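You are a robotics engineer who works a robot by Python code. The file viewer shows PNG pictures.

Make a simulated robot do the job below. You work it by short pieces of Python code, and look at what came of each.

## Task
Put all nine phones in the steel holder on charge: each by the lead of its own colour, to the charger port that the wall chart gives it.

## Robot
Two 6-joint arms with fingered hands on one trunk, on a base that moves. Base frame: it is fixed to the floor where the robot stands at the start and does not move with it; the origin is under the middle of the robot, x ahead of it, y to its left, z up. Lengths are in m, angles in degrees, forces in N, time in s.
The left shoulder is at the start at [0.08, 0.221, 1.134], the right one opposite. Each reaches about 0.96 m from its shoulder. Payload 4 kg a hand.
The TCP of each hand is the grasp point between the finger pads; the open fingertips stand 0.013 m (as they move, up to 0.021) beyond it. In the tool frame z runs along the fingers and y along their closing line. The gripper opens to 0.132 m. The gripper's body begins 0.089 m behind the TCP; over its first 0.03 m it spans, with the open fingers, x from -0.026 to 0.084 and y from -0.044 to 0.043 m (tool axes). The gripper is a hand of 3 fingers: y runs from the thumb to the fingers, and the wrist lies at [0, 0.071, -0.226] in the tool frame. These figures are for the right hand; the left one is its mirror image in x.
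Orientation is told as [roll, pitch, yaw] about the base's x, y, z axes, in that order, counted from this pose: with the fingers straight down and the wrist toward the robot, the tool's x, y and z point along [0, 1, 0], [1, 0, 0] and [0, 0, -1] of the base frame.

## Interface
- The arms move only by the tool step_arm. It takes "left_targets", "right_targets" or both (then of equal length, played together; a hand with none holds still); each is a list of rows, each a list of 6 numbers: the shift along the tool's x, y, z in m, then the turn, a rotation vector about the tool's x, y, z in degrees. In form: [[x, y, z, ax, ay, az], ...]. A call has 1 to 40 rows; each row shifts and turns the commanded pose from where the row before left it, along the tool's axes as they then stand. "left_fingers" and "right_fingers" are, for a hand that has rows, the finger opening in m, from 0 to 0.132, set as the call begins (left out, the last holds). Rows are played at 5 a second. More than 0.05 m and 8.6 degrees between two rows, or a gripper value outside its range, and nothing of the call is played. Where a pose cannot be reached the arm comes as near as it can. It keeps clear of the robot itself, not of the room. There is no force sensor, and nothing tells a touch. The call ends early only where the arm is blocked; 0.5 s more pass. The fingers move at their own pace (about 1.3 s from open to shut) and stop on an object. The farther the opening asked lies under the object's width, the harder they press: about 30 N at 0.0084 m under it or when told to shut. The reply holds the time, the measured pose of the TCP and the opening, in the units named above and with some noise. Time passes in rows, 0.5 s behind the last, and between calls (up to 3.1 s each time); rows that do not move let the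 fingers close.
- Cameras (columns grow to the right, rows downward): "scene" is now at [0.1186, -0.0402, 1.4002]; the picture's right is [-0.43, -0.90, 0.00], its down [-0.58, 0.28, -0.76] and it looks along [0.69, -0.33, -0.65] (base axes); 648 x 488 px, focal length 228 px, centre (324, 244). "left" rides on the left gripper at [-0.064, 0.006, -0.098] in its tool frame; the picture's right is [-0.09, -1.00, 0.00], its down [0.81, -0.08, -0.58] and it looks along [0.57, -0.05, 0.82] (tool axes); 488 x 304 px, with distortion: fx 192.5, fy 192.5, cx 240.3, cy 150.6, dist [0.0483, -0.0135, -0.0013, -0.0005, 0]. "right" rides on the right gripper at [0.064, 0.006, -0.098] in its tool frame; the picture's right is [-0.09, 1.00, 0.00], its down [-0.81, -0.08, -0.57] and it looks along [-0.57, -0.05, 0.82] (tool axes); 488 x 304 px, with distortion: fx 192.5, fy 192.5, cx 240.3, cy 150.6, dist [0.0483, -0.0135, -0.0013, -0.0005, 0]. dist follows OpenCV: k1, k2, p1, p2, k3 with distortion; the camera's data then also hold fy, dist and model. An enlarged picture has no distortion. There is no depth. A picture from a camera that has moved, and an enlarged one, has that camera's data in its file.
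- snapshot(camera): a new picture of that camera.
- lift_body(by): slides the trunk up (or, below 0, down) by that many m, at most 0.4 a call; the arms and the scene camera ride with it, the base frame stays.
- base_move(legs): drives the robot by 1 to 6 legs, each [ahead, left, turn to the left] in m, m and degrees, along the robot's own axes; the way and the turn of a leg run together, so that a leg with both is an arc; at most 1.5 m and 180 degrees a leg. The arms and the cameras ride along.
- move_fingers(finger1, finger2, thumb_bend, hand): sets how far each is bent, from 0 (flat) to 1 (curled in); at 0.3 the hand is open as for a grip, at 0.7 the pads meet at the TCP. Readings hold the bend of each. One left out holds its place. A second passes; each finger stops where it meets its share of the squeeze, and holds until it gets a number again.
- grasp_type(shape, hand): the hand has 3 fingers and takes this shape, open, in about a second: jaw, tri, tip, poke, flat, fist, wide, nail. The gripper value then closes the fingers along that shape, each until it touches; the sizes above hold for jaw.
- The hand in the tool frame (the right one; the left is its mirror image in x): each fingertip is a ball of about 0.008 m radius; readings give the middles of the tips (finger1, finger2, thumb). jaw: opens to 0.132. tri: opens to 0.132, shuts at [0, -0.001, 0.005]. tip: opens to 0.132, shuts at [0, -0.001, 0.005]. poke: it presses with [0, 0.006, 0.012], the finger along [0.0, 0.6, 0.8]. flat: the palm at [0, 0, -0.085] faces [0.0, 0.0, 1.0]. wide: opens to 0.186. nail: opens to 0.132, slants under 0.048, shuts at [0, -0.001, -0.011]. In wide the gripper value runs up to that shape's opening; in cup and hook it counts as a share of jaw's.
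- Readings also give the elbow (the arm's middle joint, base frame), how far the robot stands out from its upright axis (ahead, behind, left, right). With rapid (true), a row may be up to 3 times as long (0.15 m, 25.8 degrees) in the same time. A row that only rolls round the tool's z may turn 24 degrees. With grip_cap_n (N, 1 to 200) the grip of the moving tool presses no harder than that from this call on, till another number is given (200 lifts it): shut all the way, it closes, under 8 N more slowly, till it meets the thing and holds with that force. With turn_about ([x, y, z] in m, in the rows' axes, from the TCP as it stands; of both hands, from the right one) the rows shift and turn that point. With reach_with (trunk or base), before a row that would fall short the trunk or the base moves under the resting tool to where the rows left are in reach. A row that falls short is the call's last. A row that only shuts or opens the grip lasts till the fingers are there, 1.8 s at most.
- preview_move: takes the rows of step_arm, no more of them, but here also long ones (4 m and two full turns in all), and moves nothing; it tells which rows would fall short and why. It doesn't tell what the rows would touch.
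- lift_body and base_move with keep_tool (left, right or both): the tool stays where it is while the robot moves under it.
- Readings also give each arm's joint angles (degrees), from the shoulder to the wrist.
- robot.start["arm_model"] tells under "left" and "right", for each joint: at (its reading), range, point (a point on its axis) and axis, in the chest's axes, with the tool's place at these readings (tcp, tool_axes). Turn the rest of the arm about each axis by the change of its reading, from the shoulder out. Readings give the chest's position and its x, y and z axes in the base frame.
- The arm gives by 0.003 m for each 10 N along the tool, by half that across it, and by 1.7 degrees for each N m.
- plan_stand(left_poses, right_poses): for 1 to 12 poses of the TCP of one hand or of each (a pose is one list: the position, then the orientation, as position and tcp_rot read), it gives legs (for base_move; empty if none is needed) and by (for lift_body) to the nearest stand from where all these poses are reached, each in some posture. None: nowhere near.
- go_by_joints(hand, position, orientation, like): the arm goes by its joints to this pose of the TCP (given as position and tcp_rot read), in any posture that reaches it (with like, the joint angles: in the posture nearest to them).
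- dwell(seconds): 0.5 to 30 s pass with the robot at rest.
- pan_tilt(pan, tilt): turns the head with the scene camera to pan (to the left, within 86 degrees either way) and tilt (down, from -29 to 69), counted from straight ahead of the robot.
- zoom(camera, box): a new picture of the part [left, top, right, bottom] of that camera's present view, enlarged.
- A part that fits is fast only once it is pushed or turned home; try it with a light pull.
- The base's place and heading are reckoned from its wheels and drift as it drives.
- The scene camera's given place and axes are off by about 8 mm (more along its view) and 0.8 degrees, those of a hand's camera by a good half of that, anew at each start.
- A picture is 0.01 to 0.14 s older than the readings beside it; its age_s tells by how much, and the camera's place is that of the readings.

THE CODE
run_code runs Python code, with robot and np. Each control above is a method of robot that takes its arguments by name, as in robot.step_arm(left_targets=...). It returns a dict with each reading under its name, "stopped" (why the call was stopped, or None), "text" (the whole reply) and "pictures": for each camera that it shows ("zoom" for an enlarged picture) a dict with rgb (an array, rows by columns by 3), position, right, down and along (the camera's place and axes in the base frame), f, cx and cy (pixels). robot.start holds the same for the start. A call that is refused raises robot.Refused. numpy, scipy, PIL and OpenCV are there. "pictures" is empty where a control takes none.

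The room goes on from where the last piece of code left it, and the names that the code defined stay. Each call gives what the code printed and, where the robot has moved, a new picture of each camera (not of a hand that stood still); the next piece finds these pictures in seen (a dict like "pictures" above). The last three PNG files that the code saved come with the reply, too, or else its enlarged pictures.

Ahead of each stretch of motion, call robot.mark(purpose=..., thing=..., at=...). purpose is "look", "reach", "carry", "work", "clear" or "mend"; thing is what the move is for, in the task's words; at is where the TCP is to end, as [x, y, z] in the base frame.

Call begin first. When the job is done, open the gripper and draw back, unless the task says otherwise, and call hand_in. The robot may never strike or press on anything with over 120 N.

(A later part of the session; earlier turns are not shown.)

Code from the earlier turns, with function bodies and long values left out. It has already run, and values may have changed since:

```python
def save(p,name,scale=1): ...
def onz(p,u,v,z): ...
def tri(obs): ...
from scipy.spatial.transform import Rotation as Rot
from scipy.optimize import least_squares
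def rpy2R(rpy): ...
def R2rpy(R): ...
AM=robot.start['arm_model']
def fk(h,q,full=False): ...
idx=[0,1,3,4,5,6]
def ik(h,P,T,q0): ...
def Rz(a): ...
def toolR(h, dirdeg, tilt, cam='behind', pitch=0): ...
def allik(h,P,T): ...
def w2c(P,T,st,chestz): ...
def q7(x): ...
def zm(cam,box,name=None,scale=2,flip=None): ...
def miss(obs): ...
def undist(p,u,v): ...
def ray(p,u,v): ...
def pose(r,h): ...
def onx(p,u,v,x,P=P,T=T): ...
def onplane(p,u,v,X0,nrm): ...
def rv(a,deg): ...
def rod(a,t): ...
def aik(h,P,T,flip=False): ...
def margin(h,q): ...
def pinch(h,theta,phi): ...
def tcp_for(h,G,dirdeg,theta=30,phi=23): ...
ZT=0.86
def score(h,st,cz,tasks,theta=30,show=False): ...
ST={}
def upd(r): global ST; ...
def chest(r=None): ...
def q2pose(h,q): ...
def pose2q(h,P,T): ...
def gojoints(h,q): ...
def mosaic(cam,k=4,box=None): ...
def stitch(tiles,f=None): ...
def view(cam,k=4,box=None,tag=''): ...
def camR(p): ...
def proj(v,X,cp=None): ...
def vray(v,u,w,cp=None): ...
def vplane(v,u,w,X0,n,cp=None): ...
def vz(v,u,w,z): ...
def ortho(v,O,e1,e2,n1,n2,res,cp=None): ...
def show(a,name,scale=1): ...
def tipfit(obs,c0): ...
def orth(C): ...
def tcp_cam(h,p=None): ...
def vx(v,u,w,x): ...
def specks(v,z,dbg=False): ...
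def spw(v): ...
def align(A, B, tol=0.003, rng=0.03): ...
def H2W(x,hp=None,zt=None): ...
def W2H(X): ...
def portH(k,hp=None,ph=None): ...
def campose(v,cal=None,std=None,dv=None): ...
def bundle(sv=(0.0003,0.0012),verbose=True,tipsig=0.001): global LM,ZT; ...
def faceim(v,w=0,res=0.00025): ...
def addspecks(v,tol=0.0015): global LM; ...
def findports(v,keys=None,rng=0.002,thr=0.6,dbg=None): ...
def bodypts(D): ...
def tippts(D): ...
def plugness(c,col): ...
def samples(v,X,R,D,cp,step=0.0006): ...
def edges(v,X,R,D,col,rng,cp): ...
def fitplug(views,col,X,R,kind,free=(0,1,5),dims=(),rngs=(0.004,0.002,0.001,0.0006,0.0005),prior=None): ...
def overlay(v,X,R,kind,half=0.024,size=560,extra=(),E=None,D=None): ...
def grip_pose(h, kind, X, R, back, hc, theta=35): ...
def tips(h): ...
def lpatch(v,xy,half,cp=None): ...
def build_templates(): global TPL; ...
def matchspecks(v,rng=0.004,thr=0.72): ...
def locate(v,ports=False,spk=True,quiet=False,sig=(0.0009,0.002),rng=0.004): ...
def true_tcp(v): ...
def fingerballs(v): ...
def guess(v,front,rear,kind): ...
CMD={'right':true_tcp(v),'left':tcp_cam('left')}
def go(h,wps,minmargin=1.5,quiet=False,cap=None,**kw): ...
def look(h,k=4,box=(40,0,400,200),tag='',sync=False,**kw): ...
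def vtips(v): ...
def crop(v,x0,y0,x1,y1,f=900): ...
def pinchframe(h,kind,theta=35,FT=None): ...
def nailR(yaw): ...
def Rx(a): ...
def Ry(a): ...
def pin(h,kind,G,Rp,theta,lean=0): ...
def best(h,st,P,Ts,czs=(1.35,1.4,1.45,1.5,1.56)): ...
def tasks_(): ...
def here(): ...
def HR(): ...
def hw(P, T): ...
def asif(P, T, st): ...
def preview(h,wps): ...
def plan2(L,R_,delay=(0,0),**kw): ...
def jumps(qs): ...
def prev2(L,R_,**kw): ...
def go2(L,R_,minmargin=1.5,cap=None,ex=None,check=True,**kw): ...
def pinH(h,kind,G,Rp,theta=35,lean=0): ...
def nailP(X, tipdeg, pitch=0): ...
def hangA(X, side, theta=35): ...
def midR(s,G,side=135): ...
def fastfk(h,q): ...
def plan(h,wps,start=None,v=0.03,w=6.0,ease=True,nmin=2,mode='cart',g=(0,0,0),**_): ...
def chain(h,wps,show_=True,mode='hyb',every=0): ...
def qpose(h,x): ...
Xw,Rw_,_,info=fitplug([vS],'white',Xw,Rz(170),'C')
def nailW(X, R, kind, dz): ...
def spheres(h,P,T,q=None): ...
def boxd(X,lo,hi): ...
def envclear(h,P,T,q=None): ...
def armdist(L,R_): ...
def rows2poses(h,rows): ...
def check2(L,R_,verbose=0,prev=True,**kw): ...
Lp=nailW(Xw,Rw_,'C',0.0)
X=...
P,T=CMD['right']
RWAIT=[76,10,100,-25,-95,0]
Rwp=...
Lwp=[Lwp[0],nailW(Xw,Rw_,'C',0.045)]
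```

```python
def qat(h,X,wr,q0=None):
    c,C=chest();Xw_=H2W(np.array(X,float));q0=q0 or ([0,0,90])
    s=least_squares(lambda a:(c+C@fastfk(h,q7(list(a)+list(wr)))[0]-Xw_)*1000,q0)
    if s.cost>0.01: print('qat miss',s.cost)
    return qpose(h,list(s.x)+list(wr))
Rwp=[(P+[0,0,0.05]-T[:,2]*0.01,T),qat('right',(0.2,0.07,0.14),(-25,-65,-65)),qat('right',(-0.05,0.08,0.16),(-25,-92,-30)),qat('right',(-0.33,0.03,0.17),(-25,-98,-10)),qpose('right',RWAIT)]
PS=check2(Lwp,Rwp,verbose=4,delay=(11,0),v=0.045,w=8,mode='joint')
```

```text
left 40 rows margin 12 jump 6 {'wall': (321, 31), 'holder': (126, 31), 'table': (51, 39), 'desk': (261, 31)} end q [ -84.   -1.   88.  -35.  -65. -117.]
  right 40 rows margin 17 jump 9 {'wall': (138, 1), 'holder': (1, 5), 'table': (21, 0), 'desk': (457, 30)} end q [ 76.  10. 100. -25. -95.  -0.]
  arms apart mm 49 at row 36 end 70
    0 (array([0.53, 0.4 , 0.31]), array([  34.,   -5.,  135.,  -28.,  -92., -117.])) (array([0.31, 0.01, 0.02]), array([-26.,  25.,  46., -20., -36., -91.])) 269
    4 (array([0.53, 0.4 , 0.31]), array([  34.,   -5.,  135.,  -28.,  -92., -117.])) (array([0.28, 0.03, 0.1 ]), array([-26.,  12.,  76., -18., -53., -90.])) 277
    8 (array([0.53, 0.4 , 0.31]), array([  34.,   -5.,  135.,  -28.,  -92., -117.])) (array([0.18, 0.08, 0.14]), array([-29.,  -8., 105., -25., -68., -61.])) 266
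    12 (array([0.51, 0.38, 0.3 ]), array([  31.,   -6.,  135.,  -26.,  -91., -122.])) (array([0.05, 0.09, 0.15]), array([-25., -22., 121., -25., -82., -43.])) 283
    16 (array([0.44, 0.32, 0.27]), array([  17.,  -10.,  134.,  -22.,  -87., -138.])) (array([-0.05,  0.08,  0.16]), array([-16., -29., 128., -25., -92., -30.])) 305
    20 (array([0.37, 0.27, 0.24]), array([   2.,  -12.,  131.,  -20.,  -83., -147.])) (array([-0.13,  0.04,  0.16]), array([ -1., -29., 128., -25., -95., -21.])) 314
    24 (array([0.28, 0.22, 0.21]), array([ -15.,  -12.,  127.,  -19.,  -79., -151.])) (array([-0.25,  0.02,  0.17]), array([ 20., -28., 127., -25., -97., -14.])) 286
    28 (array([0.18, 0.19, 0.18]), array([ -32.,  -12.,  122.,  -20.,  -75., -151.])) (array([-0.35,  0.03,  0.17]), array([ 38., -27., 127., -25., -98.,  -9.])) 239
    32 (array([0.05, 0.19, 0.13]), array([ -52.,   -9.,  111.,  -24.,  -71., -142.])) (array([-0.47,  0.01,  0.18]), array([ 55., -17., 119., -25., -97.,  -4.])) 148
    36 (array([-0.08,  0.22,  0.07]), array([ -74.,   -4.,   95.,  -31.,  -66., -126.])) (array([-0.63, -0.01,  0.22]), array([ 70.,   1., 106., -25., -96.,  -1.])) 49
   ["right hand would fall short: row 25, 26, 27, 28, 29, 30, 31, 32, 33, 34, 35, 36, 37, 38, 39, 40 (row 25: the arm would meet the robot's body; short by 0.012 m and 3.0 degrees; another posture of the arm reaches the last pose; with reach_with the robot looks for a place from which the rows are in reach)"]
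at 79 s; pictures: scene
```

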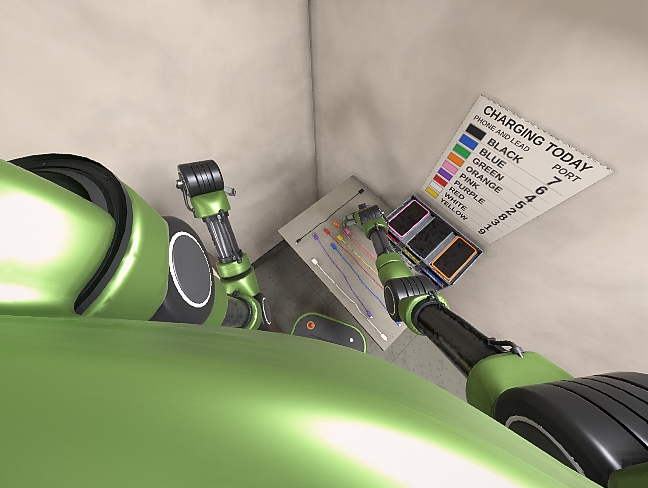

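```python
for X,wr in (((0.2,0.07,0.18),(-25,-72,-65)),((0.0,0.0,0.26),(-25,-100,-40)),((-0.3,-0.08,0.26),(-30,-105,-20)),((-0.3,-0.05,0.26),(-50,-105,-20)),((-0.55,-0.06,0.24),(-25,-100,-10))):
    P_,T_=qat('right',X,wr);print(X,pose2q('right',P_,T_)[idx].round(0),{a:round(b*1000) for a,b in envclear('right',P_,T_).items()})
RWAIT=[76,12,98,-25,-98,0]
Rwp=[(P+[0,0.01,0.05]-T[:,2]*0.01,T),qat('right',(0.22,0.09,0.18),(-25,-70,-70)),qat('right',(0.02,0.02,0.27),(-25,-100,-40)),qat('right',(-0.3,-0.09,0.26),(-25,-105,-20)),qpose('right',RWAIT)]
PS=check2(Lwp,Rwp,verbose=4,delay=(11,0),v=0.045,w=8,mode='joint')
```

```text
(0.2, 0.07, 0.18) [-30.  -5. 108. -25. -72. -65.] {'wall': 215, 'holder': 28, 'table': 172, 'desk': 498}
(0.0, 0.0, 0.26) [ -11.  -15.  132.  -25. -100.  -40.] {'wall': 184, 'holder': 61, 'table': 246, 'desk': 523}
(-0.3, -0.08, 0.26) [  28.  -13.  129.  -30. -105.  -20.] {'wall': 102, 'holder': 103, 'table': 274, 'desk': 494}
(-0.3, -0.05, 0.26) [  17.  -17.  127.  -50. -105.  -20.] {'wall': 132, 'holder': 87, 'table': 253, 'desk': 497}
(-0.55, -0.06, 0.24) [  61.   -1.  113.  -25. -100.  -10.] {'wall': 107, 'holder': 239, 'table': 267, 'desk': 538}
  left 40 rows margin 12 jump 6 {'wall': (321, 31), 'holder': (126, 31), 'table': (51, 39), 'desk': (261, 31)} end q [ -84.   -1.   88.  -35.  -65. -117.]
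  right 40 rows margin 10 jump 9 {'wall': (88, 29), 'holder': (6, 0), 'table': (20, 0), 'desk': (487, 6)} end q [ 76.  12.  98. -25. -98.  -0.]
  arms apart mm 76 at row 37 end 82
    0 (array([0.53, 0.4 , 0.31]), array([  34.,   -5.,  135.,  -28.,  -92., -117.])) (array([0.31, 0.01, 0.02]), array([-26.,  25.,  46., -21., -36., -91.])) 268
    4 (array([0.53, 0.4 , 0.31]), array([  34.,   -5.,  135.,  -28.,  -92., -117.])) (array([0.28, 0.04, 0.1 ]), array([-28.,  13.,  77., -18., -54., -92.])) 273
    8 (array([0.53, 0.4 , 0.31]), array([  34.,   -5.,  135.,  -28.,  -92., -117.])) (array([0.22, 0.09, 0.18]), array([-33.,  -4., 108., -25., -71., -69.])) 252
    12 (array([0.51, 0.38, 0.3 ]), array([  31.,   -6.,  135.,  -26.,  -91., -122.])) (array([0.13, 0.07, 0.24]), array([-27., -12., 125., -25., -88., -54.])) 274
    16 (array([0.44, 0.32, 0.27]), array([  17.,  -10.,  134.,  -22.,  -87., -138.])) (array([0.03, 0.02, 0.27]), array([ -16.,  -16.,  134.,  -25., -100.,  -41.])) 304
    20 (array([0.37, 0.27, 0.24]), array([   2.,  -12.,  131.,  -20.,  -83., -147.])) (array([-0.07, -0.04,  0.27]), array([  -1.,  -15.,  133.,  -25., -103.,  -32.])) 312
    24 (array([0.28, 0.22, 0.21]), array([ -15.,  -12.,  127.,  -19.,  -79., -151.])) (array([-0.21, -0.08,  0.26]), array([  19.,  -13.,  130.,  -25., -105.,  -24.])) 305
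    28 (array([0.18, 0.19, 0.18]), array([ -32.,  -12.,  122.,  -20.,  -75., -151.])) (array([-0.35, -0.09,  0.26]), array([  37.,  -10.,  126.,  -25., -105.,  -17.])) 251
    32 (array([0.05, 0.19, 0.13]), array([ -52.,   -9.,  111.,  -24.,  -71., -142.])) (array([-0.49, -0.08,  0.25]), array([  54.,   -3.,  117.,  -25., -103.,  -10.])) 155
    36 (array([-0.08,  0.22,  0.07]), array([ -74.,   -4.,   95.,  -31.,  -66., -126.])) (array([-0.64, -0.04,  0.25]), array([  70.,    7.,  104.,  -25., -100.,   -3.])) 77
   ['every row is in reach']
at 79 s; pictures: scene
```

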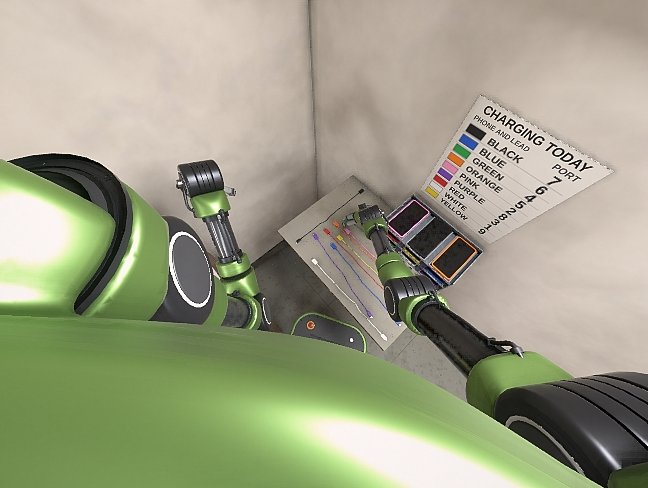

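```python
robot.mark(purpose='reach',thing='white lead, phone-end plug',at=Lwp[-1][0].round(3).tolist())
upd(robot.grasp_type(shape='nail',hand='left'))
print(ST['left_gripper_width'],ST['left_fingertips'])
go2(Lwp,Rwp,delay=(11,0),v=0.045,w=8,mode='joint',ex=dict(left_fingers=0.023))
print(ST['text'])
v=look('left',4,(88,0,448,220),'L over white C')
show(v['rgb'][::-1,::-1],'a.png',0.7)
```

```text
0.1273 [[-0.0116, 0.0712, 0.0058], [0.0128, 0.0692, 0.0049], [-0.0003, -0.0729, 0.004]]
left 40 rows; margin 11 reading-cmd [-0.4  2.   3.7] [ 0.09 -0.11 -0.05] chest 1.5619 t 89.6
right 40 rows; margin 10 reading-cmd [-3.3  2.5 -2.2] [ 0.06 -0.28  0.  ] chest 1.5619 t 89.6
t: 89.6
left_position: [0.5256, -0.1311, 0.9071]
left_tcp_rot: [-0.1, -0.1, 83.9]
left_gripper_width: 0.0227
left_shape: nail
left_bend: [0.69, 0.69, 0.48]
left_fingertips: [[-0.012, 0.0193, -0.0109], [0.0126, 0.0194, -0.011], [0.0004, -0.0202, -0.0119]]
left_joint angles: [-84.7, -1.6, 0.0, 89.1, -34.8, -65.9, -117.3]
left_elbow: [0.8295, 0.1108, 1.1849]
right_position: [-0.0684, -0.336, 1.1102]
right_tcp_rot: [-36.2, -47.8, -122.3]
right_gripper_width: 0.0365
right_shape: fingers
right_bend: [0.6, 1.0, 0.6]
right_fingertips: [[0.012, 0.0249, 0.0044], [-0.012, -0.0215, -0.0442], [-0.0002, -0.0264, 0.0037]]
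right_joint angles: [77.0, 12.1, 0.0, 98.3, -24.7, -97.8, -1.2]
right_elbow: [0.359, -0.1307, 1.202]
left joints allow a turn about the tool's z of: [40.0, -90.0]
right joints allow a turn about the tool's z of: [170.0, -170.0]
trunk travel left (down, up): [-0.814, 0.026]
robot x, y, heading: [0.6167, 0.1032, -65.9]
stands out: [0.29, 0.29, 0.296, 0.835]
chest position: [0.6177, 0.1022, 1.5619]
chest axes: [[0.4101, -0.912, -0.0007], [0.912, 0.4101, 0.0017], [-0.0012, -0.0013, 1.0]]
head pan, tilt: [19.9, 66.0]
locate L over white C 0 [] med None dv [0. 0. 0.] [0. 0. 0.] sd [0.9 0.9 0.9]
   true-cmd mm [-0.12  1.28  1.84] [ 0.1  -0.13 -0.13]
at 90 s; pictures: scene, right, left, a.png
```

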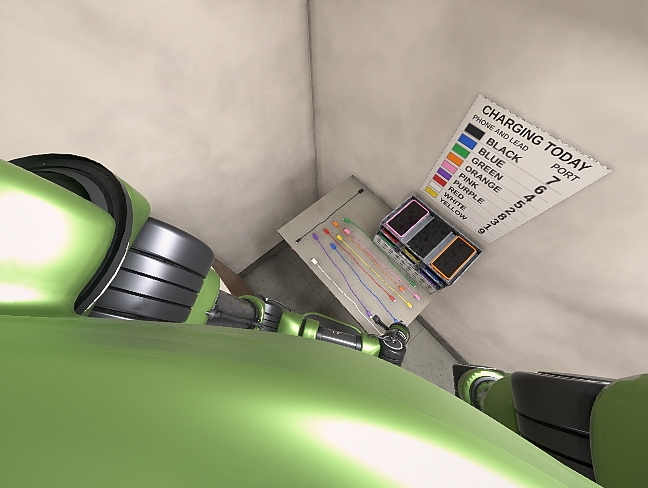

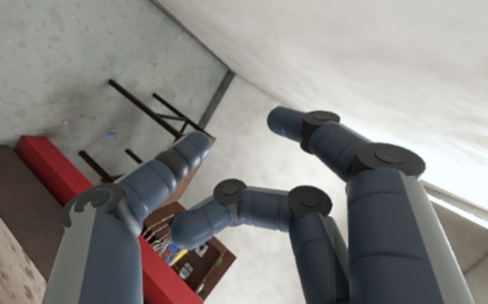

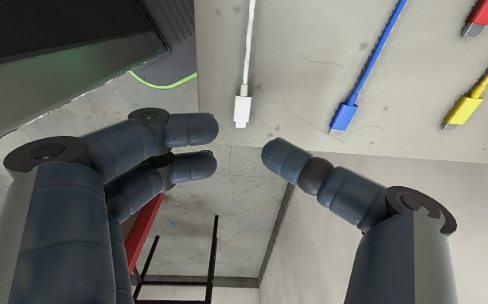

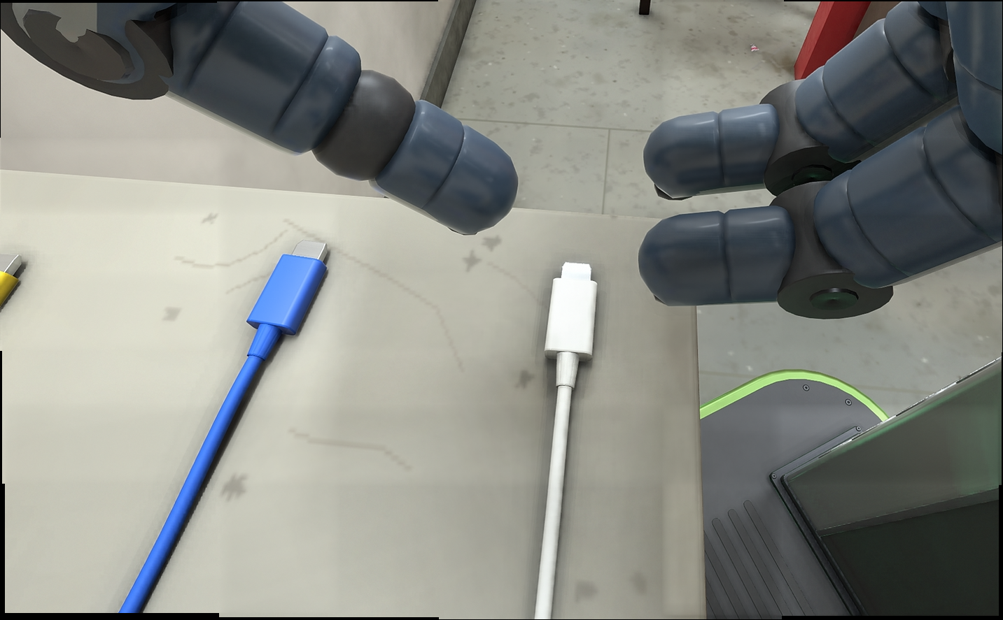

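```python
vW=v
X1,R1,D,info=fitplug([v],'white',Xw,Rw_,'C');print(W2H(X1).round(4),R2rpy(R1) if 0 else np.degrees(np.arctan2(R1[1,0],R1[0,0])),info)
X2,R2,D,info=fitplug([v],'white',X1,R1,'C',free=(0,1,2,5),rngs=(0.001,0.0006,0.0005));print(W2H(X2).round(4),np.degrees(np.arctan2(R2[1,0],R2[0,0])),info)
o1=overlay(v,X2,R2,'C',E=fitplug.E[0])
# blue as a check of the height
Xb,Rb=guess(v,*[np.array([v['rgb'].shape[1],v['rgb'].shape[0]])-np.array(a)/0.7 for a in((304,258),(272,325))],'C')
Xb,Rb,D,info=fitplug([v],'blue',Xb,Rb,'C');print('blue',W2H(Xb).round(4),np.degrees(np.arctan2(Rb[1,0],Rb[0,0])),info)
Xb2,Rb2,D,info=fitplug([v],'blue',Xb,Rb,'C',free=(0,1,2,5),rngs=(0.001,0.0006,0.0005));print('blue',W2H(Xb2).round(4),np.degrees(np.arctan2(Rb2[1,0],Rb2[0,0])),info)
show(np.hstack([o1,overlay(v,Xb2,Rb2,'C',E=fitplug.E[0])]),'a.png',1)
P,T=true_tcp(v);print(W2H(P),W2H(CMD['left'][0]))
vS2=view('scene',6,(270,170,490,350),'scene all');show(vS2['rgb'],'b.png',1)
```

```text
[-0.1544  0.2533  0.0032] 174.74935059715176 {'n': 77, 'tot': 101, 'inl': 47, 'med': 0.111}
[-0.1554  0.2533  0.0004] 174.43773223370778 {'n': 78, 'tot': 101, 'inl': 70, 'med': 0.016}
blue [-0.1524  0.1769  0.0032] 170.02152232337252 {'n': 118, 'tot': 118, 'inl': 118, 'med': 0.024}
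blue [-0.1525  0.1767  0.0029] 170.02126295661742 {'n': 118, 'tot': 118, 'inl': 115, 'med': 0.011}
[-0.1432  0.2558  0.0441] [-0.1429  0.2546  0.0423]
at 90 s; pictures: a.png, b.png
```

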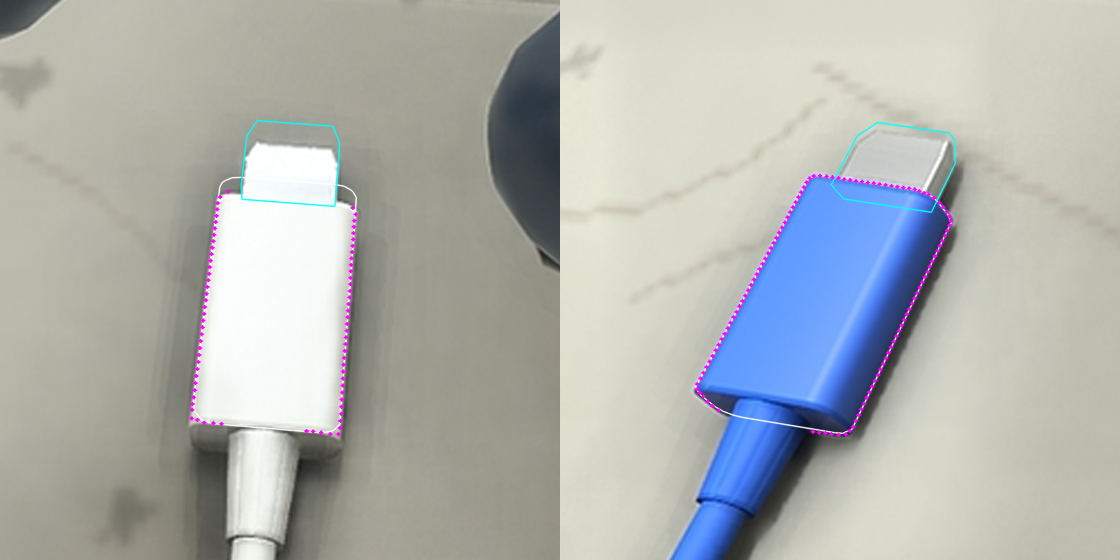

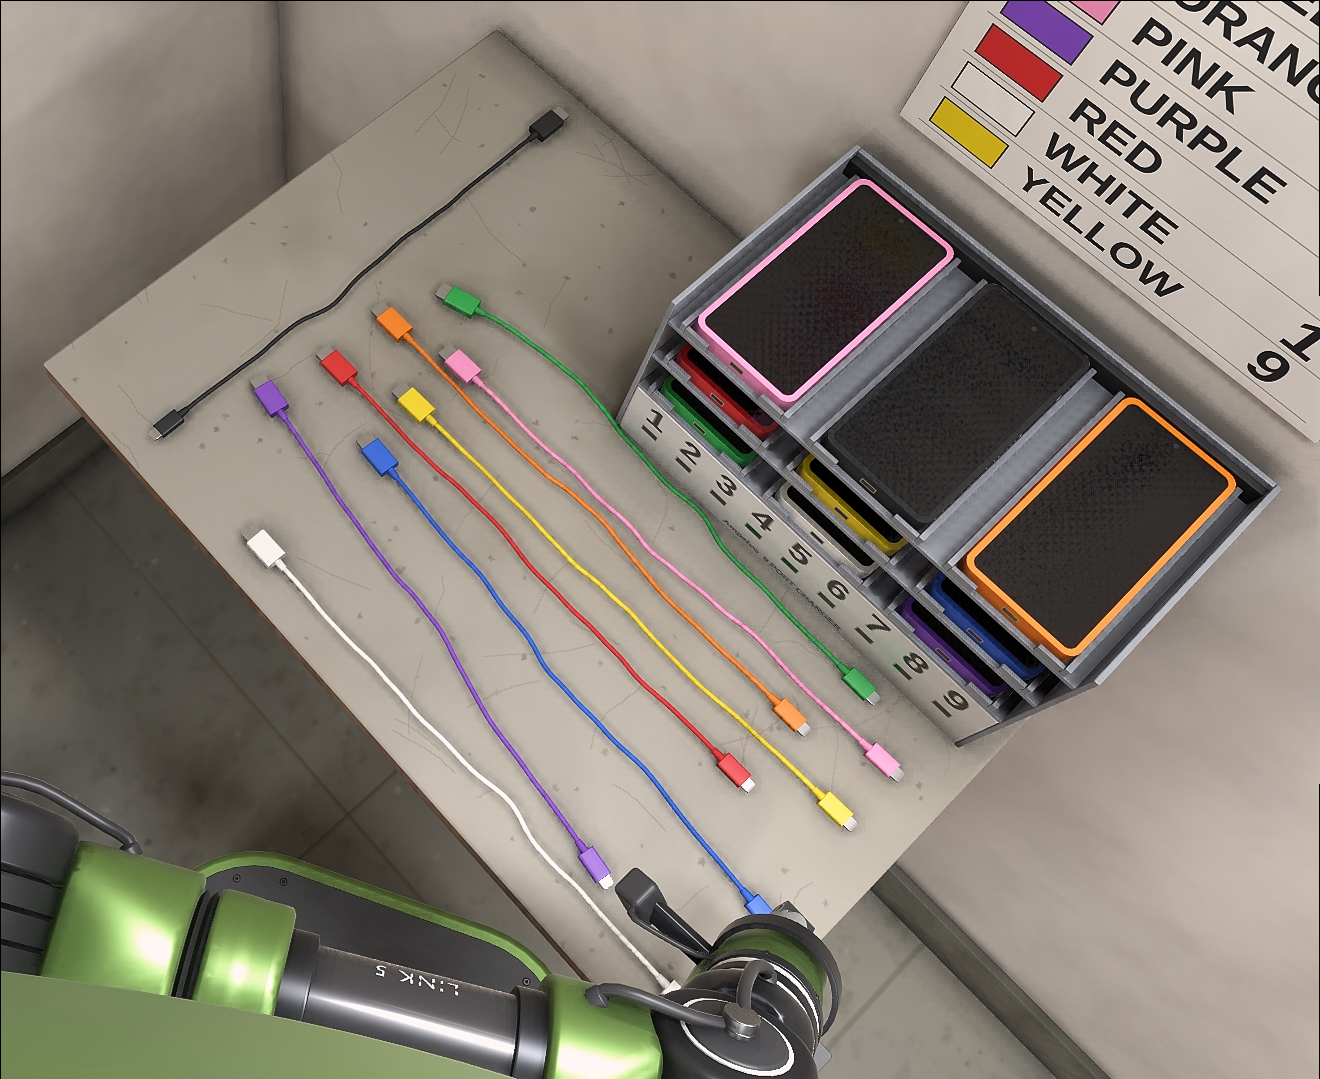

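```python
Xw=H2W(np.array([-0.1525,0.2533,0.0032]));Rw_=Rz(174.6)
CMD['left']=true_tcp(vW)
Pp,Tp=nailW(Xw,Rw_,'C',-0.0003)
go('left',[(Pp,Tp)],v=0.012,cap=5)
upd(robot.step_arm(left_targets=[[0]*6],left_fingers=0.0,grip_cap_n=5))
print(ST['t'],ST['left_gripper_width'],ST['left_fingertips'],ST['left_bend'])
v=look('left',4,(148,60,348,200),'L shut on white C')
show(v['rgb'][::-1,::-1],'a.png',1)
```

```text
left 6 rows; margin 23 reading-cmd mm [-0.1  0.4  0.8] deg [-0.09  0.11  0.2 ] chest 1.5619 t 91.7
93.0 0.0059 [[-0.0129, 0.0108, -0.0112], [0.0121, 0.0097, -0.0103], [0.0002, -0.0111, -0.0135]] [0.74, 0.74, 0.56]
locate L shut on white C 0 [] med None dv [0. 0. 0.] [0. 0. 0.] sd [0.9 0.9 0.9]
   true-cmd mm [ 0.3   1.96 -0.39] [-0.15  0.03  0.21]
at 93 s; pictures: scene, left, a.png
```

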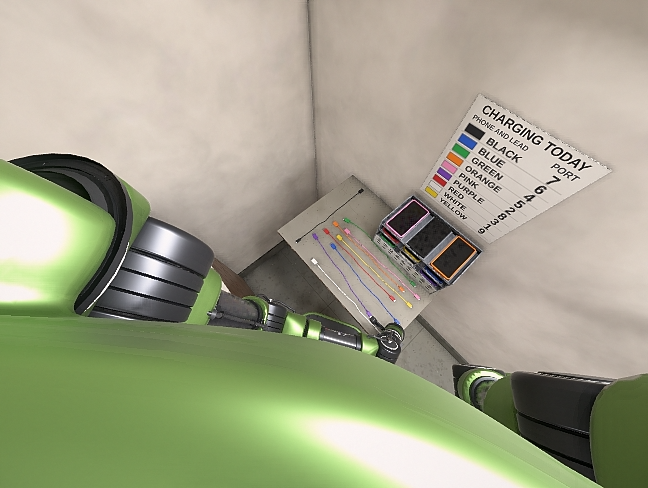

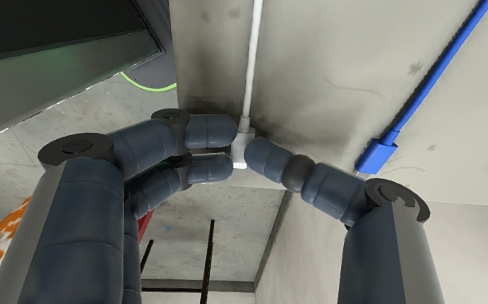

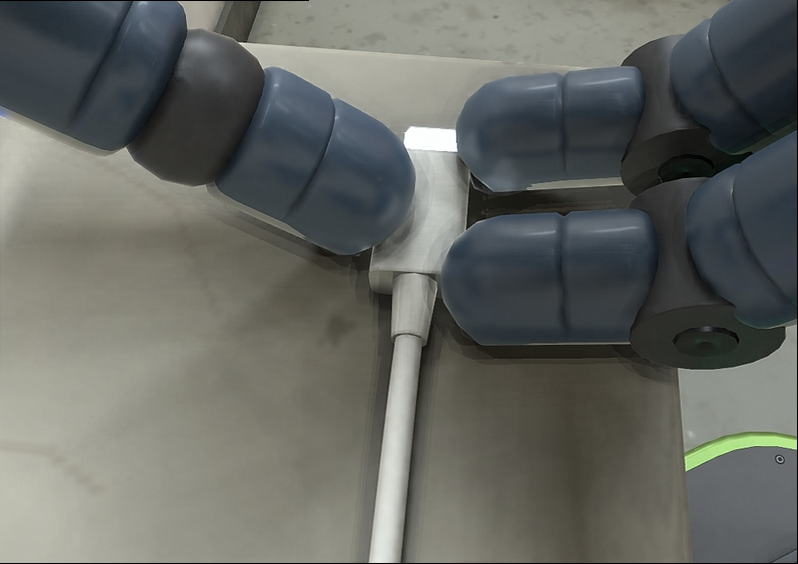

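```python
robot.mark(purpose='carry',thing='white lead, phone-end plug',at=H2W(np.array([0.33,0.2,0.5])).round(3).tolist())
P,T=CMD['left']
go('left',[(P+[0,0,0.024],T)],v=0.008,ease=False)
print(ST['t'],ST['left_gripper_width'],ST['left_fingertips'],ST['left_bend'])
v=look('left',4,(148,40,348,200),'L lifted white C')
show(v['rgb'][::-1,::-1],'a.png',1)
```

```text
left 4 rows; margin 23 reading-cmd mm [0.7 0.6 0.4] deg [-0.09  0.11  0.2 ] chest 1.5619 t 94.4
94.4 0.0037 [[-0.0121, 0.0089, -0.0112], [0.0122, 0.0095, -0.0115], [-0.0003, -0.0105, -0.0117]] [0.74, 0.74, 0.57]
locate L lifted white C 0 [] med None dv [0. 0. 0.] [0. 0. 0.] sd [0.9 0.9 0.9]
   true-cmd mm [-0.31  1.47 -0.11] [-0.08  0.09  0.21]
at 94 s; pictures: scene, left, a.png
```

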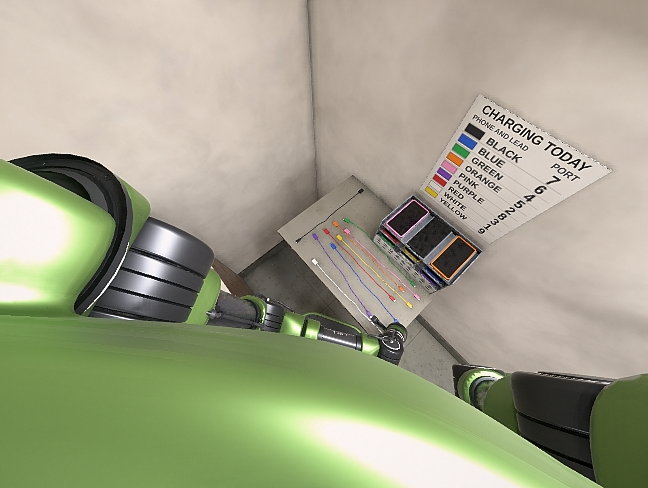

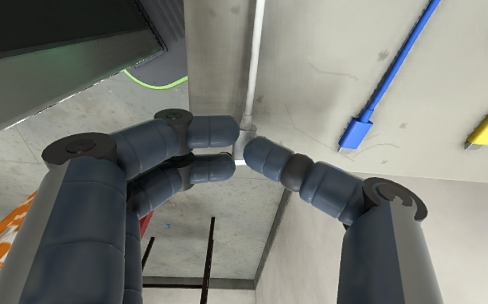

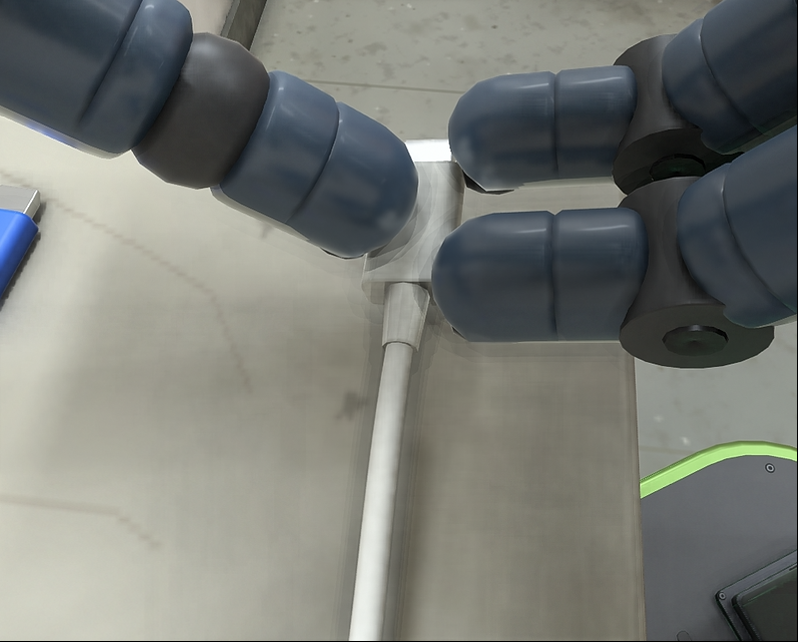

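```python
res=[]
for u in (0.2,0.25,0.3,0.35,0.4):
  for w in (0.1,0.15,0.2,0.25):
    for t in (330,345):
      for p in (45,60,75,90):
        L_=hw(*nailP([u,w,0.50],t,p));ql=pose2q('left',*L_)
        if ql is None: continue
        d=0.02+0.03*np.cos(np.radians(p));XA=np.array([u-d*np.cos(np.radians(t)),w-d*np.sin(np.radians(t)),0.085])
        R_=hw(*hangA(XA,t-180));qr=pose2q('right',*R_)
        if qr is None: continue
        res.append((round(min(margin('left',ql),margin('right',qr),abs(qr[5]))),u,w,t,p,ql[idx].round(0),qr[idx].round(0),round(armdist(L_,R_)*1000),round(envclear('right',*R_)['holder']*1000)))
res.sort(key=lambda a:-a[0])
for a in res[:25]: print(a)
```

```text
(20, 0.4, 0.15, 330, 90, array([-27.,   1., 125., -94., -95., -36.]), array([-45.,  10.,  60., 110., -20.,  15.]), 114, 164)
(19, 0.4, 0.1, 330, 90, array([-27.,   8., 116., -94., -96., -35.]), array([-39.,  13.,  56., 106., -26.,  17.]), 107, 114)
(14, 0.4, 0.2, 330, 90, array([-26.,  -6., 133., -94., -95., -37.]), array([-52.,   9.,  62., 120., -14.,   7.]), 119, 214)
(13, 0.35, 0.1, 330, 90, array([ -34.,    8.,  116.,  -98., -102.,  -35.]), array([-36.,   5.,  67.,  99., -28.,  24.]), 121, 114)
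(13, 0.35, 0.15, 330, 90, array([ -35.,    2.,  125.,  -99., -102.,  -37.]), array([-43.,   2.,  70., 103., -21.,  22.]), 125, 164)
(12, 0.35, 0.2, 330, 90, array([ -36.,   -6.,  133., -100., -103.,  -38.]), array([-51.,   0.,  72., 111., -14.,  16.]), 132, 211)
(12, 0.4, 0.1, 330, 75, array([ -26.,   14.,  120.,  -87., -103.,  -52.]), array([-39.,  12.,  58., 105., -26.,  18.]), 122, 118)
(12, 0.4, 0.15, 330, 75, array([ -26.,    7.,  129.,  -87., -103.,  -55.]), array([-46.,   9.,  61., 110., -19.,  16.]), 123, 168)
(10, 0.4, 0.2, 330, 75, array([ -25.,    1.,  137.,  -87., -102.,  -57.]), array([-53.,   7.,  64., 120., -13.,   8.]), 124, 218)
(7, 0.3, 0.1, 330, 90, array([ -41.,    9.,  115., -102., -108.,  -36.]), array([-33.,  -3.,  75.,  95., -31.,  27.]), 128, 99)
(7, 0.3, 0.15, 330, 90, array([ -43.,    3.,  124., -104., -108.,  -38.]), array([-41.,  -6.,  78.,  99., -23.,  25.]), 133, 145)
(7, 0.35, 0.1, 330, 75, array([ -33.,   14.,  120.,  -91., -108.,  -52.]), array([-36.,   4.,  68.,  98., -28.,  25.]), 135, 118)
(7, 0.35, 0.15, 330, 75, array([ -34.,    7.,  129.,  -93., -108.,  -55.]), array([-44.,   1.,  72., 103., -21.,  23.]), 136, 167)
(7, 0.35, 0.25, 330, 90, array([ -37.,  -14.,  140., -100., -104.,  -37.]), array([-59.,  -0.,  73., 137.,  -7.,  -8.]), 139, 256)
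(7, 0.4, 0.2, 345, 90, array([ -28.,    3.,  123., -104., -108.,  -38.]), array([-44.,   9.,  61.,  97., -35.,  24.]), 117, 153)
(7, 0.4, 0.25, 330, 90, array([-25., -14., 140., -93., -94., -36.]), array([-59.,   8.,  63., 145.,  -9., -16.]), 127, 264)
(7, 0.4, 0.25, 345, 90, array([ -27.,   -4.,  131., -104., -108.,  -39.]), array([-50.,   7.,  64.,  99., -29.,  23.]), 122, 203)
(6, 0.35, 0.2, 330, 75, array([ -34.,    1.,  137.,  -94., -109.,  -57.]), array([-52.,  -1.,  73., 112., -13.,  16.]), 137, 211)
(6, 0.4, 0.15, 345, 90, array([ -28.,   10.,  114., -103., -109.,  -36.]), array([-37.,  12.,  57.,  95., -41.,  23.]), 111, 103)
(5, 0.3, 0.2, 330, 90, array([ -45.,   -4.,  131., -106., -110.,  -40.]), array([-50.,  -7.,  80., 108., -15.,  19.]), 138, 193)
(5, 0.4, 0.1, 345, 90, array([ -28.,   17.,  105., -102., -110.,  -34.]), array([-31.,  17.,  51.,  94., -47.,  21.]), 106, 53)
(3, 0.3, 0.25, 330, 90, array([ -48.,  -12.,  138., -107., -112.,  -40.]), array([-59.,  -8.,  81., 135.,  -7.,  -6.]), 146, 241)
(3, 0.4, 0.1, 330, 60, array([ -24.,   21.,  121.,  -81., -112.,  -69.]), array([-39.,  10.,  60., 104., -25.,  19.]), 113, 121)
(3, 0.4, 0.15, 330, 60, array([ -23.,   15.,  130.,  -82., -112.,  -73.]), array([-46.,   8.,  63., 109., -19.,  17.]), 104, 171)
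(3, 0.4, 0.2, 330, 60, array([ -22.,   10.,  138.,  -82., -112.,  -76.]), array([-53.,   6.,  65., 120., -13.,   8.]), 93, 221)
at 94 s; pictures: none, as the robot has not moved
```

```python
HL=[nailP([-0.11,0.25,0.13],186,15),nailP([0.05,0.21,0.30],225,50),nailP([0.24,0.20,0.41],280,80),nailP([0.37,0.21,0.46],322,90),nailP([0.40,0.21,0.51],332,90)]
for a in HL:
    q=pose2q('left',*hw(*a));print(None if q is None else q[idx].round(0))
Lwp=[hw(*a) for a in HL]
PS=check2(Lwp,None,verbose=3,v=0.04,w=7,mode='hyb',g=(0,0,-0.006))
```

```text
[ -75.  -12.  111.  -25.  -64. -120.]
[ -42.  -32.  141.  -16.  -51. -101.]
[-38. -37. 145. -71. -63. -31.]
[-30. -16. 134. -91. -92. -28.]
[-26.  -5. 134. -95. -97. -39.]
  left 29 rows margin -1 jump 11 {'wall': (368, 28), 'holder': (192, 4), 'table': (42, 0), 'desk': (262, 26)} end q [-26.  -5. 134. -95. -97. -39.]
  arms apart mm 92 at row 0 end 317
    0 (array([-0.14,  0.25,  0.03]), array([ -83.,   -2.,   87.,  -35.,  -62., -115.])) 92
    3 (array([-0.11,  0.25,  0.12]), array([ -75.,  -12.,  110.,  -25.,  -64., -120.])) 98
    6 (array([-0.06,  0.23,  0.2 ]), array([ -63.,  -21.,  127.,  -20.,  -59., -116.])) 161
    9 (array([0.01, 0.21, 0.27]), array([ -48.,  -30.,  138.,  -17.,  -52., -106.])) 238
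    12 (array([0.08, 0.2 , 0.32]), array([-38., -34., 145., -20., -51., -90.])) 282
    15 (array([0.15, 0.2 , 0.36]), array([-38., -38., 148., -41., -55., -60.])) 305
    18 (array([0.22, 0.19, 0.4 ]), array([-39., -38., 146., -65., -61., -35.])) 304
    21 (array([0.28, 0.2 , 0.42]), array([-36., -33., 143., -78., -70., -30.])) 302
    24 (array([0.35, 0.2 , 0.44]), array([-33., -22., 137., -87., -86., -28.])) 299
    27 (array([0.4 , 0.21, 0.5 ]), array([-27.,  -7., 134., -95., -96., -37.])) 315
   ['left hand would fall short: row 15, 16 (row 15: joint 3 at its end (1 is at the shoulder); short by 0.026 m and 8.0 degrees; another posture of the arm reaches the last pose; with reach_with the robot looks for a place from which the rows are in reach)']
at 94 s; pictures: scene
```

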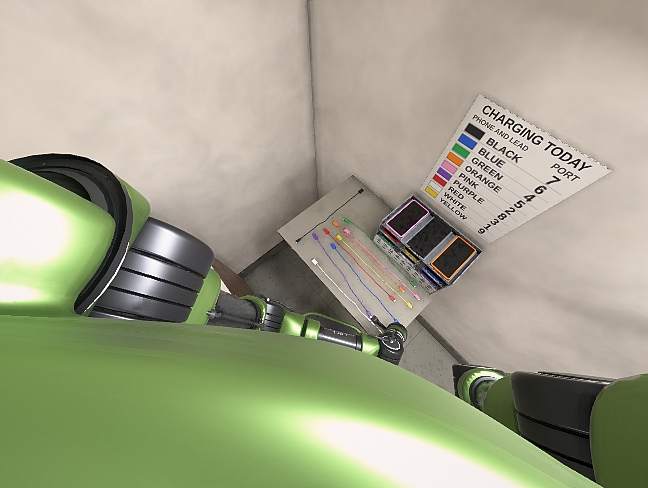

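```python
def nailang(P,T):
    Th=HR().T@T;x=Th[:,0];z=Th[:,2];y=Th[:,1]
    return dict(pitch=round(np.degrees(np.arcsin(x[2]))),tip=round(np.degrees(np.arctan2(x[1]+z[1],x[0]+z[0]))%360),roll=round(np.degrees(np.arcsin(y[2]))))
Lwp=[qat('left',(-0.11,0.24,0.13),(-35,-66,-108),[-70,-5,100]),qat('left',(0.05,0.18,0.29),(-48,-76,-88),[-50,-10,120]),qat('left',(0.24,0.18,0.40),(-74,-88,-58),[-40,-10,130]),hw(*nailP([0.37,0.20,0.46],325,88)),hw(*nailP([0.40,0.20,0.51],332,90))]
for a in Lwp: print(pose2q('left',*a)[idx].round(0),nailang(*a))
PS=check2(Lwp,None,verbose=3,v=0.04,w=7,mode='hyb',g=(0,0,-0.006))
```

```text
[ -78.  -12.  111.  -35.  -66. -108.] {'pitch': 15, 'tip': 197, 'roll': -5}
[-61. -21. 137. -48. -76. -88.] {'pitch': 36, 'tip': 238, 'roll': -11}
[-47. -22. 143. -74. -88. -58.] {'pitch': 62, 'tip': 284, 'roll': -10}
[-31. -12. 132. -92. -96. -32.] {'pitch': 88, 'tip': 325, 'roll': 0}
[-26.  -4. 133. -95. -97. -39.] {'pitch': 90, 'tip': 332, 'roll': 0}
  left 27 rows margin 3 jump 9 {'wall': (358, 26), 'holder': (187, 7), 'table': (42, 0), 'desk': (262, 24)} end q [-26.  -4. 133. -95. -97. -39.]
  arms apart mm 93 at row 0 end 317
    0 (array([-0.14,  0.25,  0.03]), array([ -83.,   -2.,   87.,  -36.,  -62., -114.])) 93
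    3 (array([-0.11,  0.24,  0.13]), array([ -78.,  -12.,  110.,  -35.,  -66., -108.])) 96
    6 (array([-0.05,  0.21,  0.21]), array([ -70.,  -18.,  126.,  -39.,  -70., -100.])) 156
    9 (array([0.04, 0.18, 0.28]), array([-62., -21., 136., -47., -75., -90.])) 199
    12 (array([0.11, 0.18, 0.33]), array([-56., -23., 142., -56., -80., -79.])) 223
    15 (array([0.19, 0.18, 0.37]), array([-51., -23., 144., -67., -85., -67.])) 238
    18 (array([0.26, 0.18, 0.41]), array([-45., -21., 143., -77., -89., -54.])) 252
    21 (array([0.33, 0.19, 0.43]), array([-37., -17., 137., -86., -94., -37.])) 275
    24 (array([0.39, 0.2 , 0.48]), array([-29.,  -9., 132., -93., -96., -34.])) 310
   ['every row is in reach']
at 94 s; pictures: scene
```

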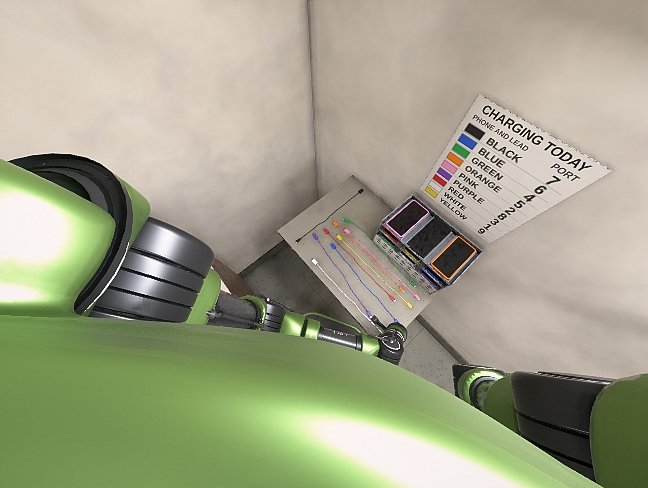

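```python
go2(Lwp[:4],None,v=0.03,w=6,mode='hyb',g=(0,0,-0.006))
print(ST['left_gripper_width'])
v=view('scene',4,(170,90,420,340),'hang');show(v['rgb'],'a.png',1)
```

```text
left 30 rows; margin 3 reading-cmd [ 0.6  1.6 -2.3] [0.   0.   0.33] chest 1.5616 t 101.6
0.0025
at 104 s; pictures: scene, left, a.png
```

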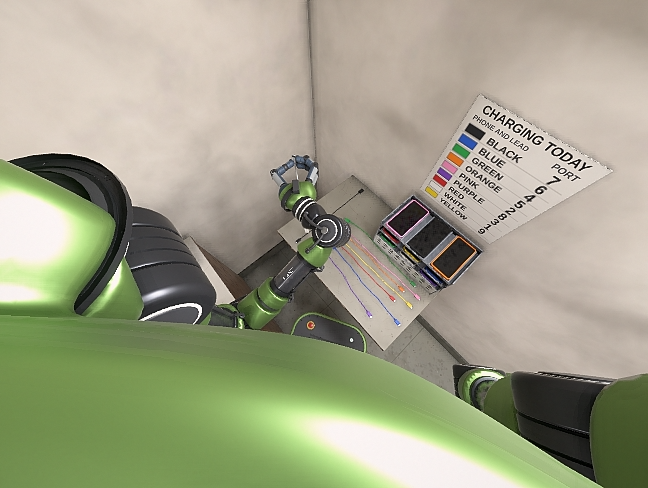

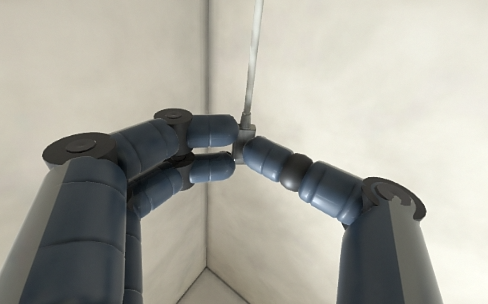

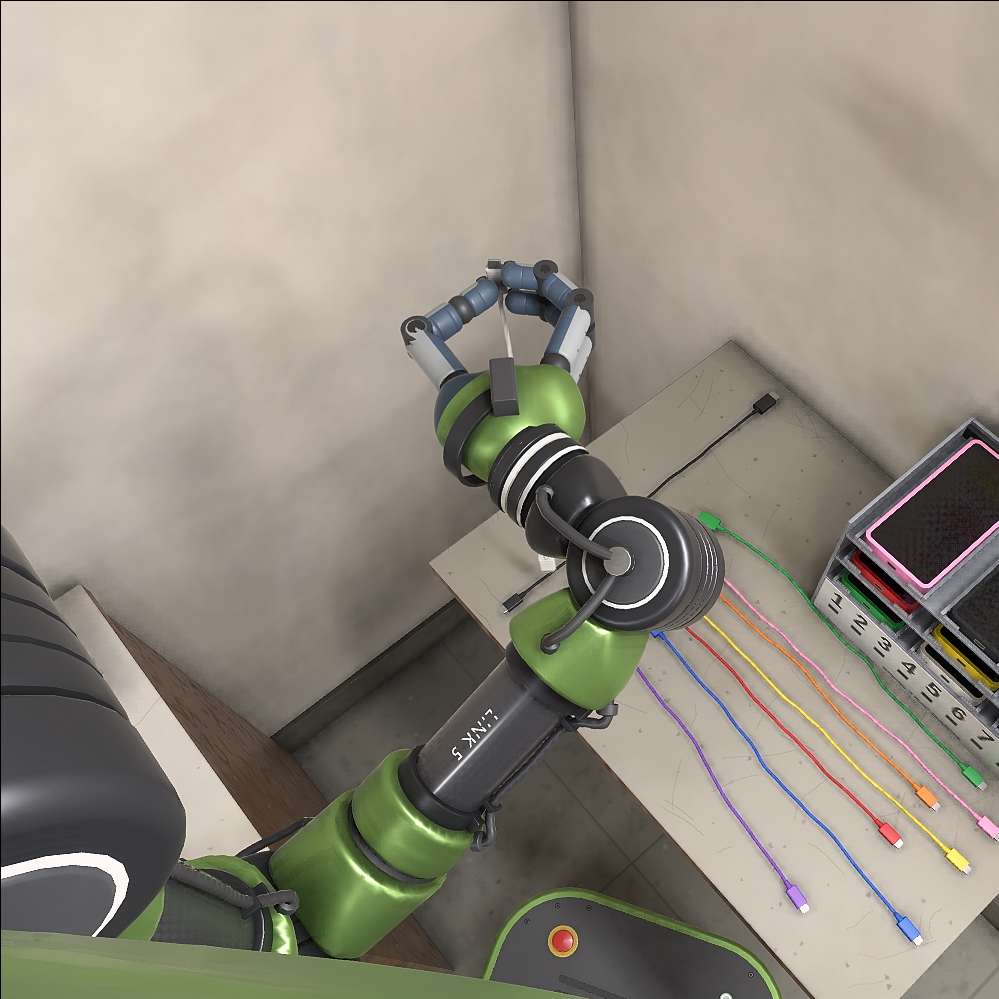

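```python
v=view('scene',8,(285,205,335,255),'hang A');show(v['rgb'],'a.png',1.5)
v2=view('left',4,(178,0,318,190),'hang C');show(v2['rgb'][::-1,::-1],'b.png',1)
print(v['rgb'].shape,v['f'],v['cx'],v['cy'])
r=robot.snapshot(camera='scene');print(r['text'])
```

```text
(488, 648, 3) 1826.5 436.0 356.0
taken
at 104 s; pictures: a.png, b.png
```

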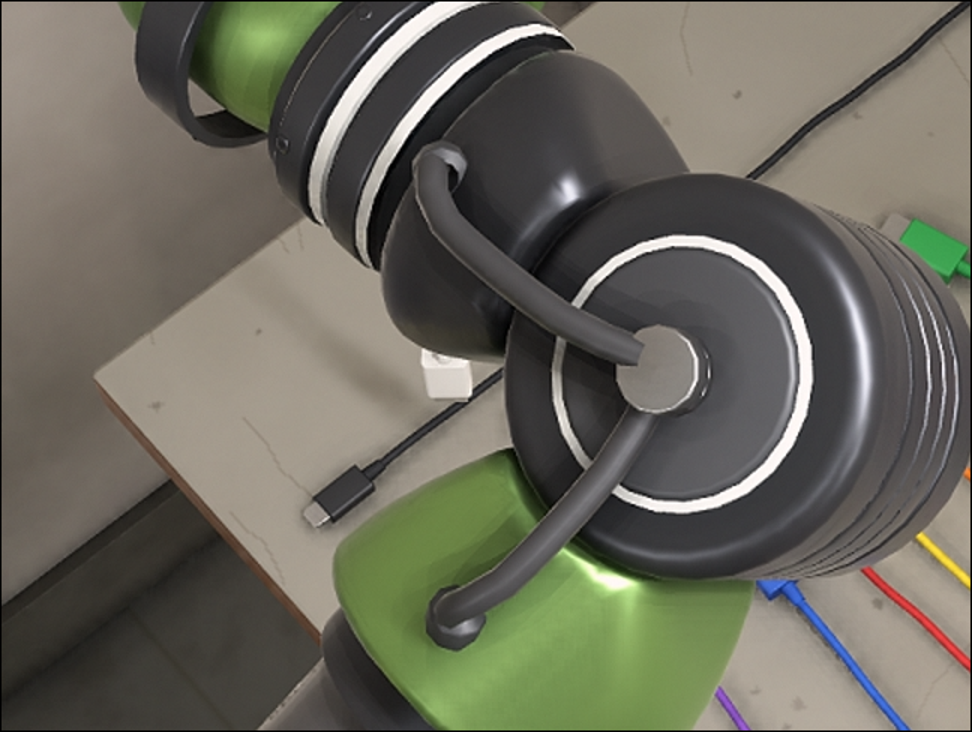

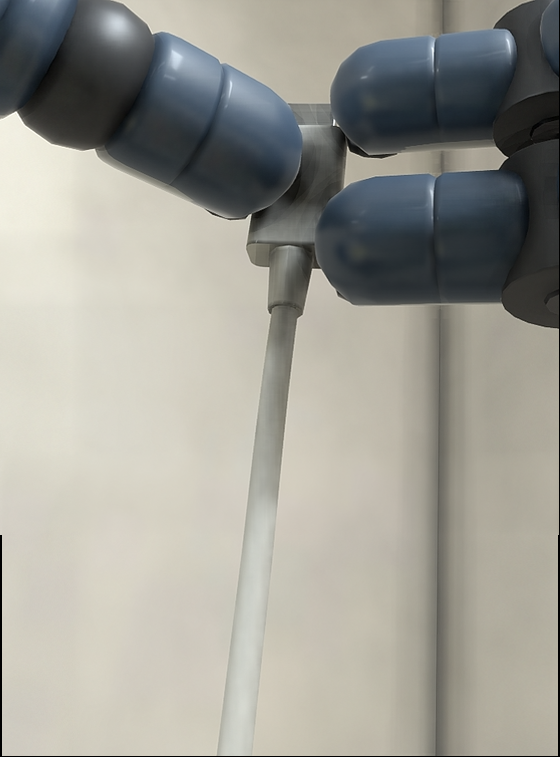

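```python
for px in ((447,378),(421,352),(429,398),(472,396),(468,364)):
    print([W2H(vz(v,px[0]/1.5,px[1]/1.5,ZT+hh)).round(4) for hh in (0.02,0.035,0.05)])
print(W2H(CMD['left'][0]))
def hangR(side): return HR()@Rz(side)@Ry(90)
best=[]
for side in (120,135,150,165):
    X0=vz(v,450/1.5,395/1.5,ZT+0.025)-hangR(side)[:,2]*0.004
    X1,R1,D,info=fitplug([v],'white',X0,hangR(side),'A',free=(1,2,3),rngs=(0.003,0.002,0.001))
    Rh_=HR().T@R1;print(side,W2H(X1).round(4),np.degrees(np.arctan2(Rh_[1,2],Rh_[0,2])).round(1),info);best.append(overlay(v,X1,R1,'A',size=300))
show(np.hstack(best),'a.png',1)
```

```text
[array([0.3806, 0.1942, 0.02  ]), array([0.3742, 0.1981, 0.035 ]), array([0.3678, 0.2021, 0.05  ])]
[array([0.3953, 0.1946, 0.02  ]), array([0.3886, 0.1985, 0.035 ]), array([0.3819, 0.2025, 0.05  ])]
[array([0.3787, 0.2044, 0.02  ]), array([0.3723, 0.2082, 0.035 ]), array([0.3659, 0.2119, 0.05  ])]
[array([0.3688, 0.192 , 0.02  ]), array([0.3626, 0.196 , 0.035 ]), array([0.3564, 0.1999, 0.05  ])]
[array([0.38  , 0.1847, 0.02  ]), array([0.3735, 0.1888, 0.035 ]), array([0.3671, 0.1929, 0.05  ])]
[0.3749 0.1966 0.4598]
120 [0.3742 0.1976 0.025 ] 131.2 {'n': 97, 'tot': 97, 'inl': 31, 'med': 0.332}
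135 [0.3741 0.1976 0.025 ] 130.3 {'n': 97, 'tot': 97, 'inl': 38, 'med': 0.3}
150 [0.3742 0.1976 0.025 ] 131.4 {'n': 97, 'tot': 97, 'inl': 41, 'med': 0.263}
165 [0.3742 0.1976 0.025 ] 132.2 {'n': 95, 'tot': 96, 'inl': 44, 'med': 0.207}
at 104 s; pictures: a.png
```

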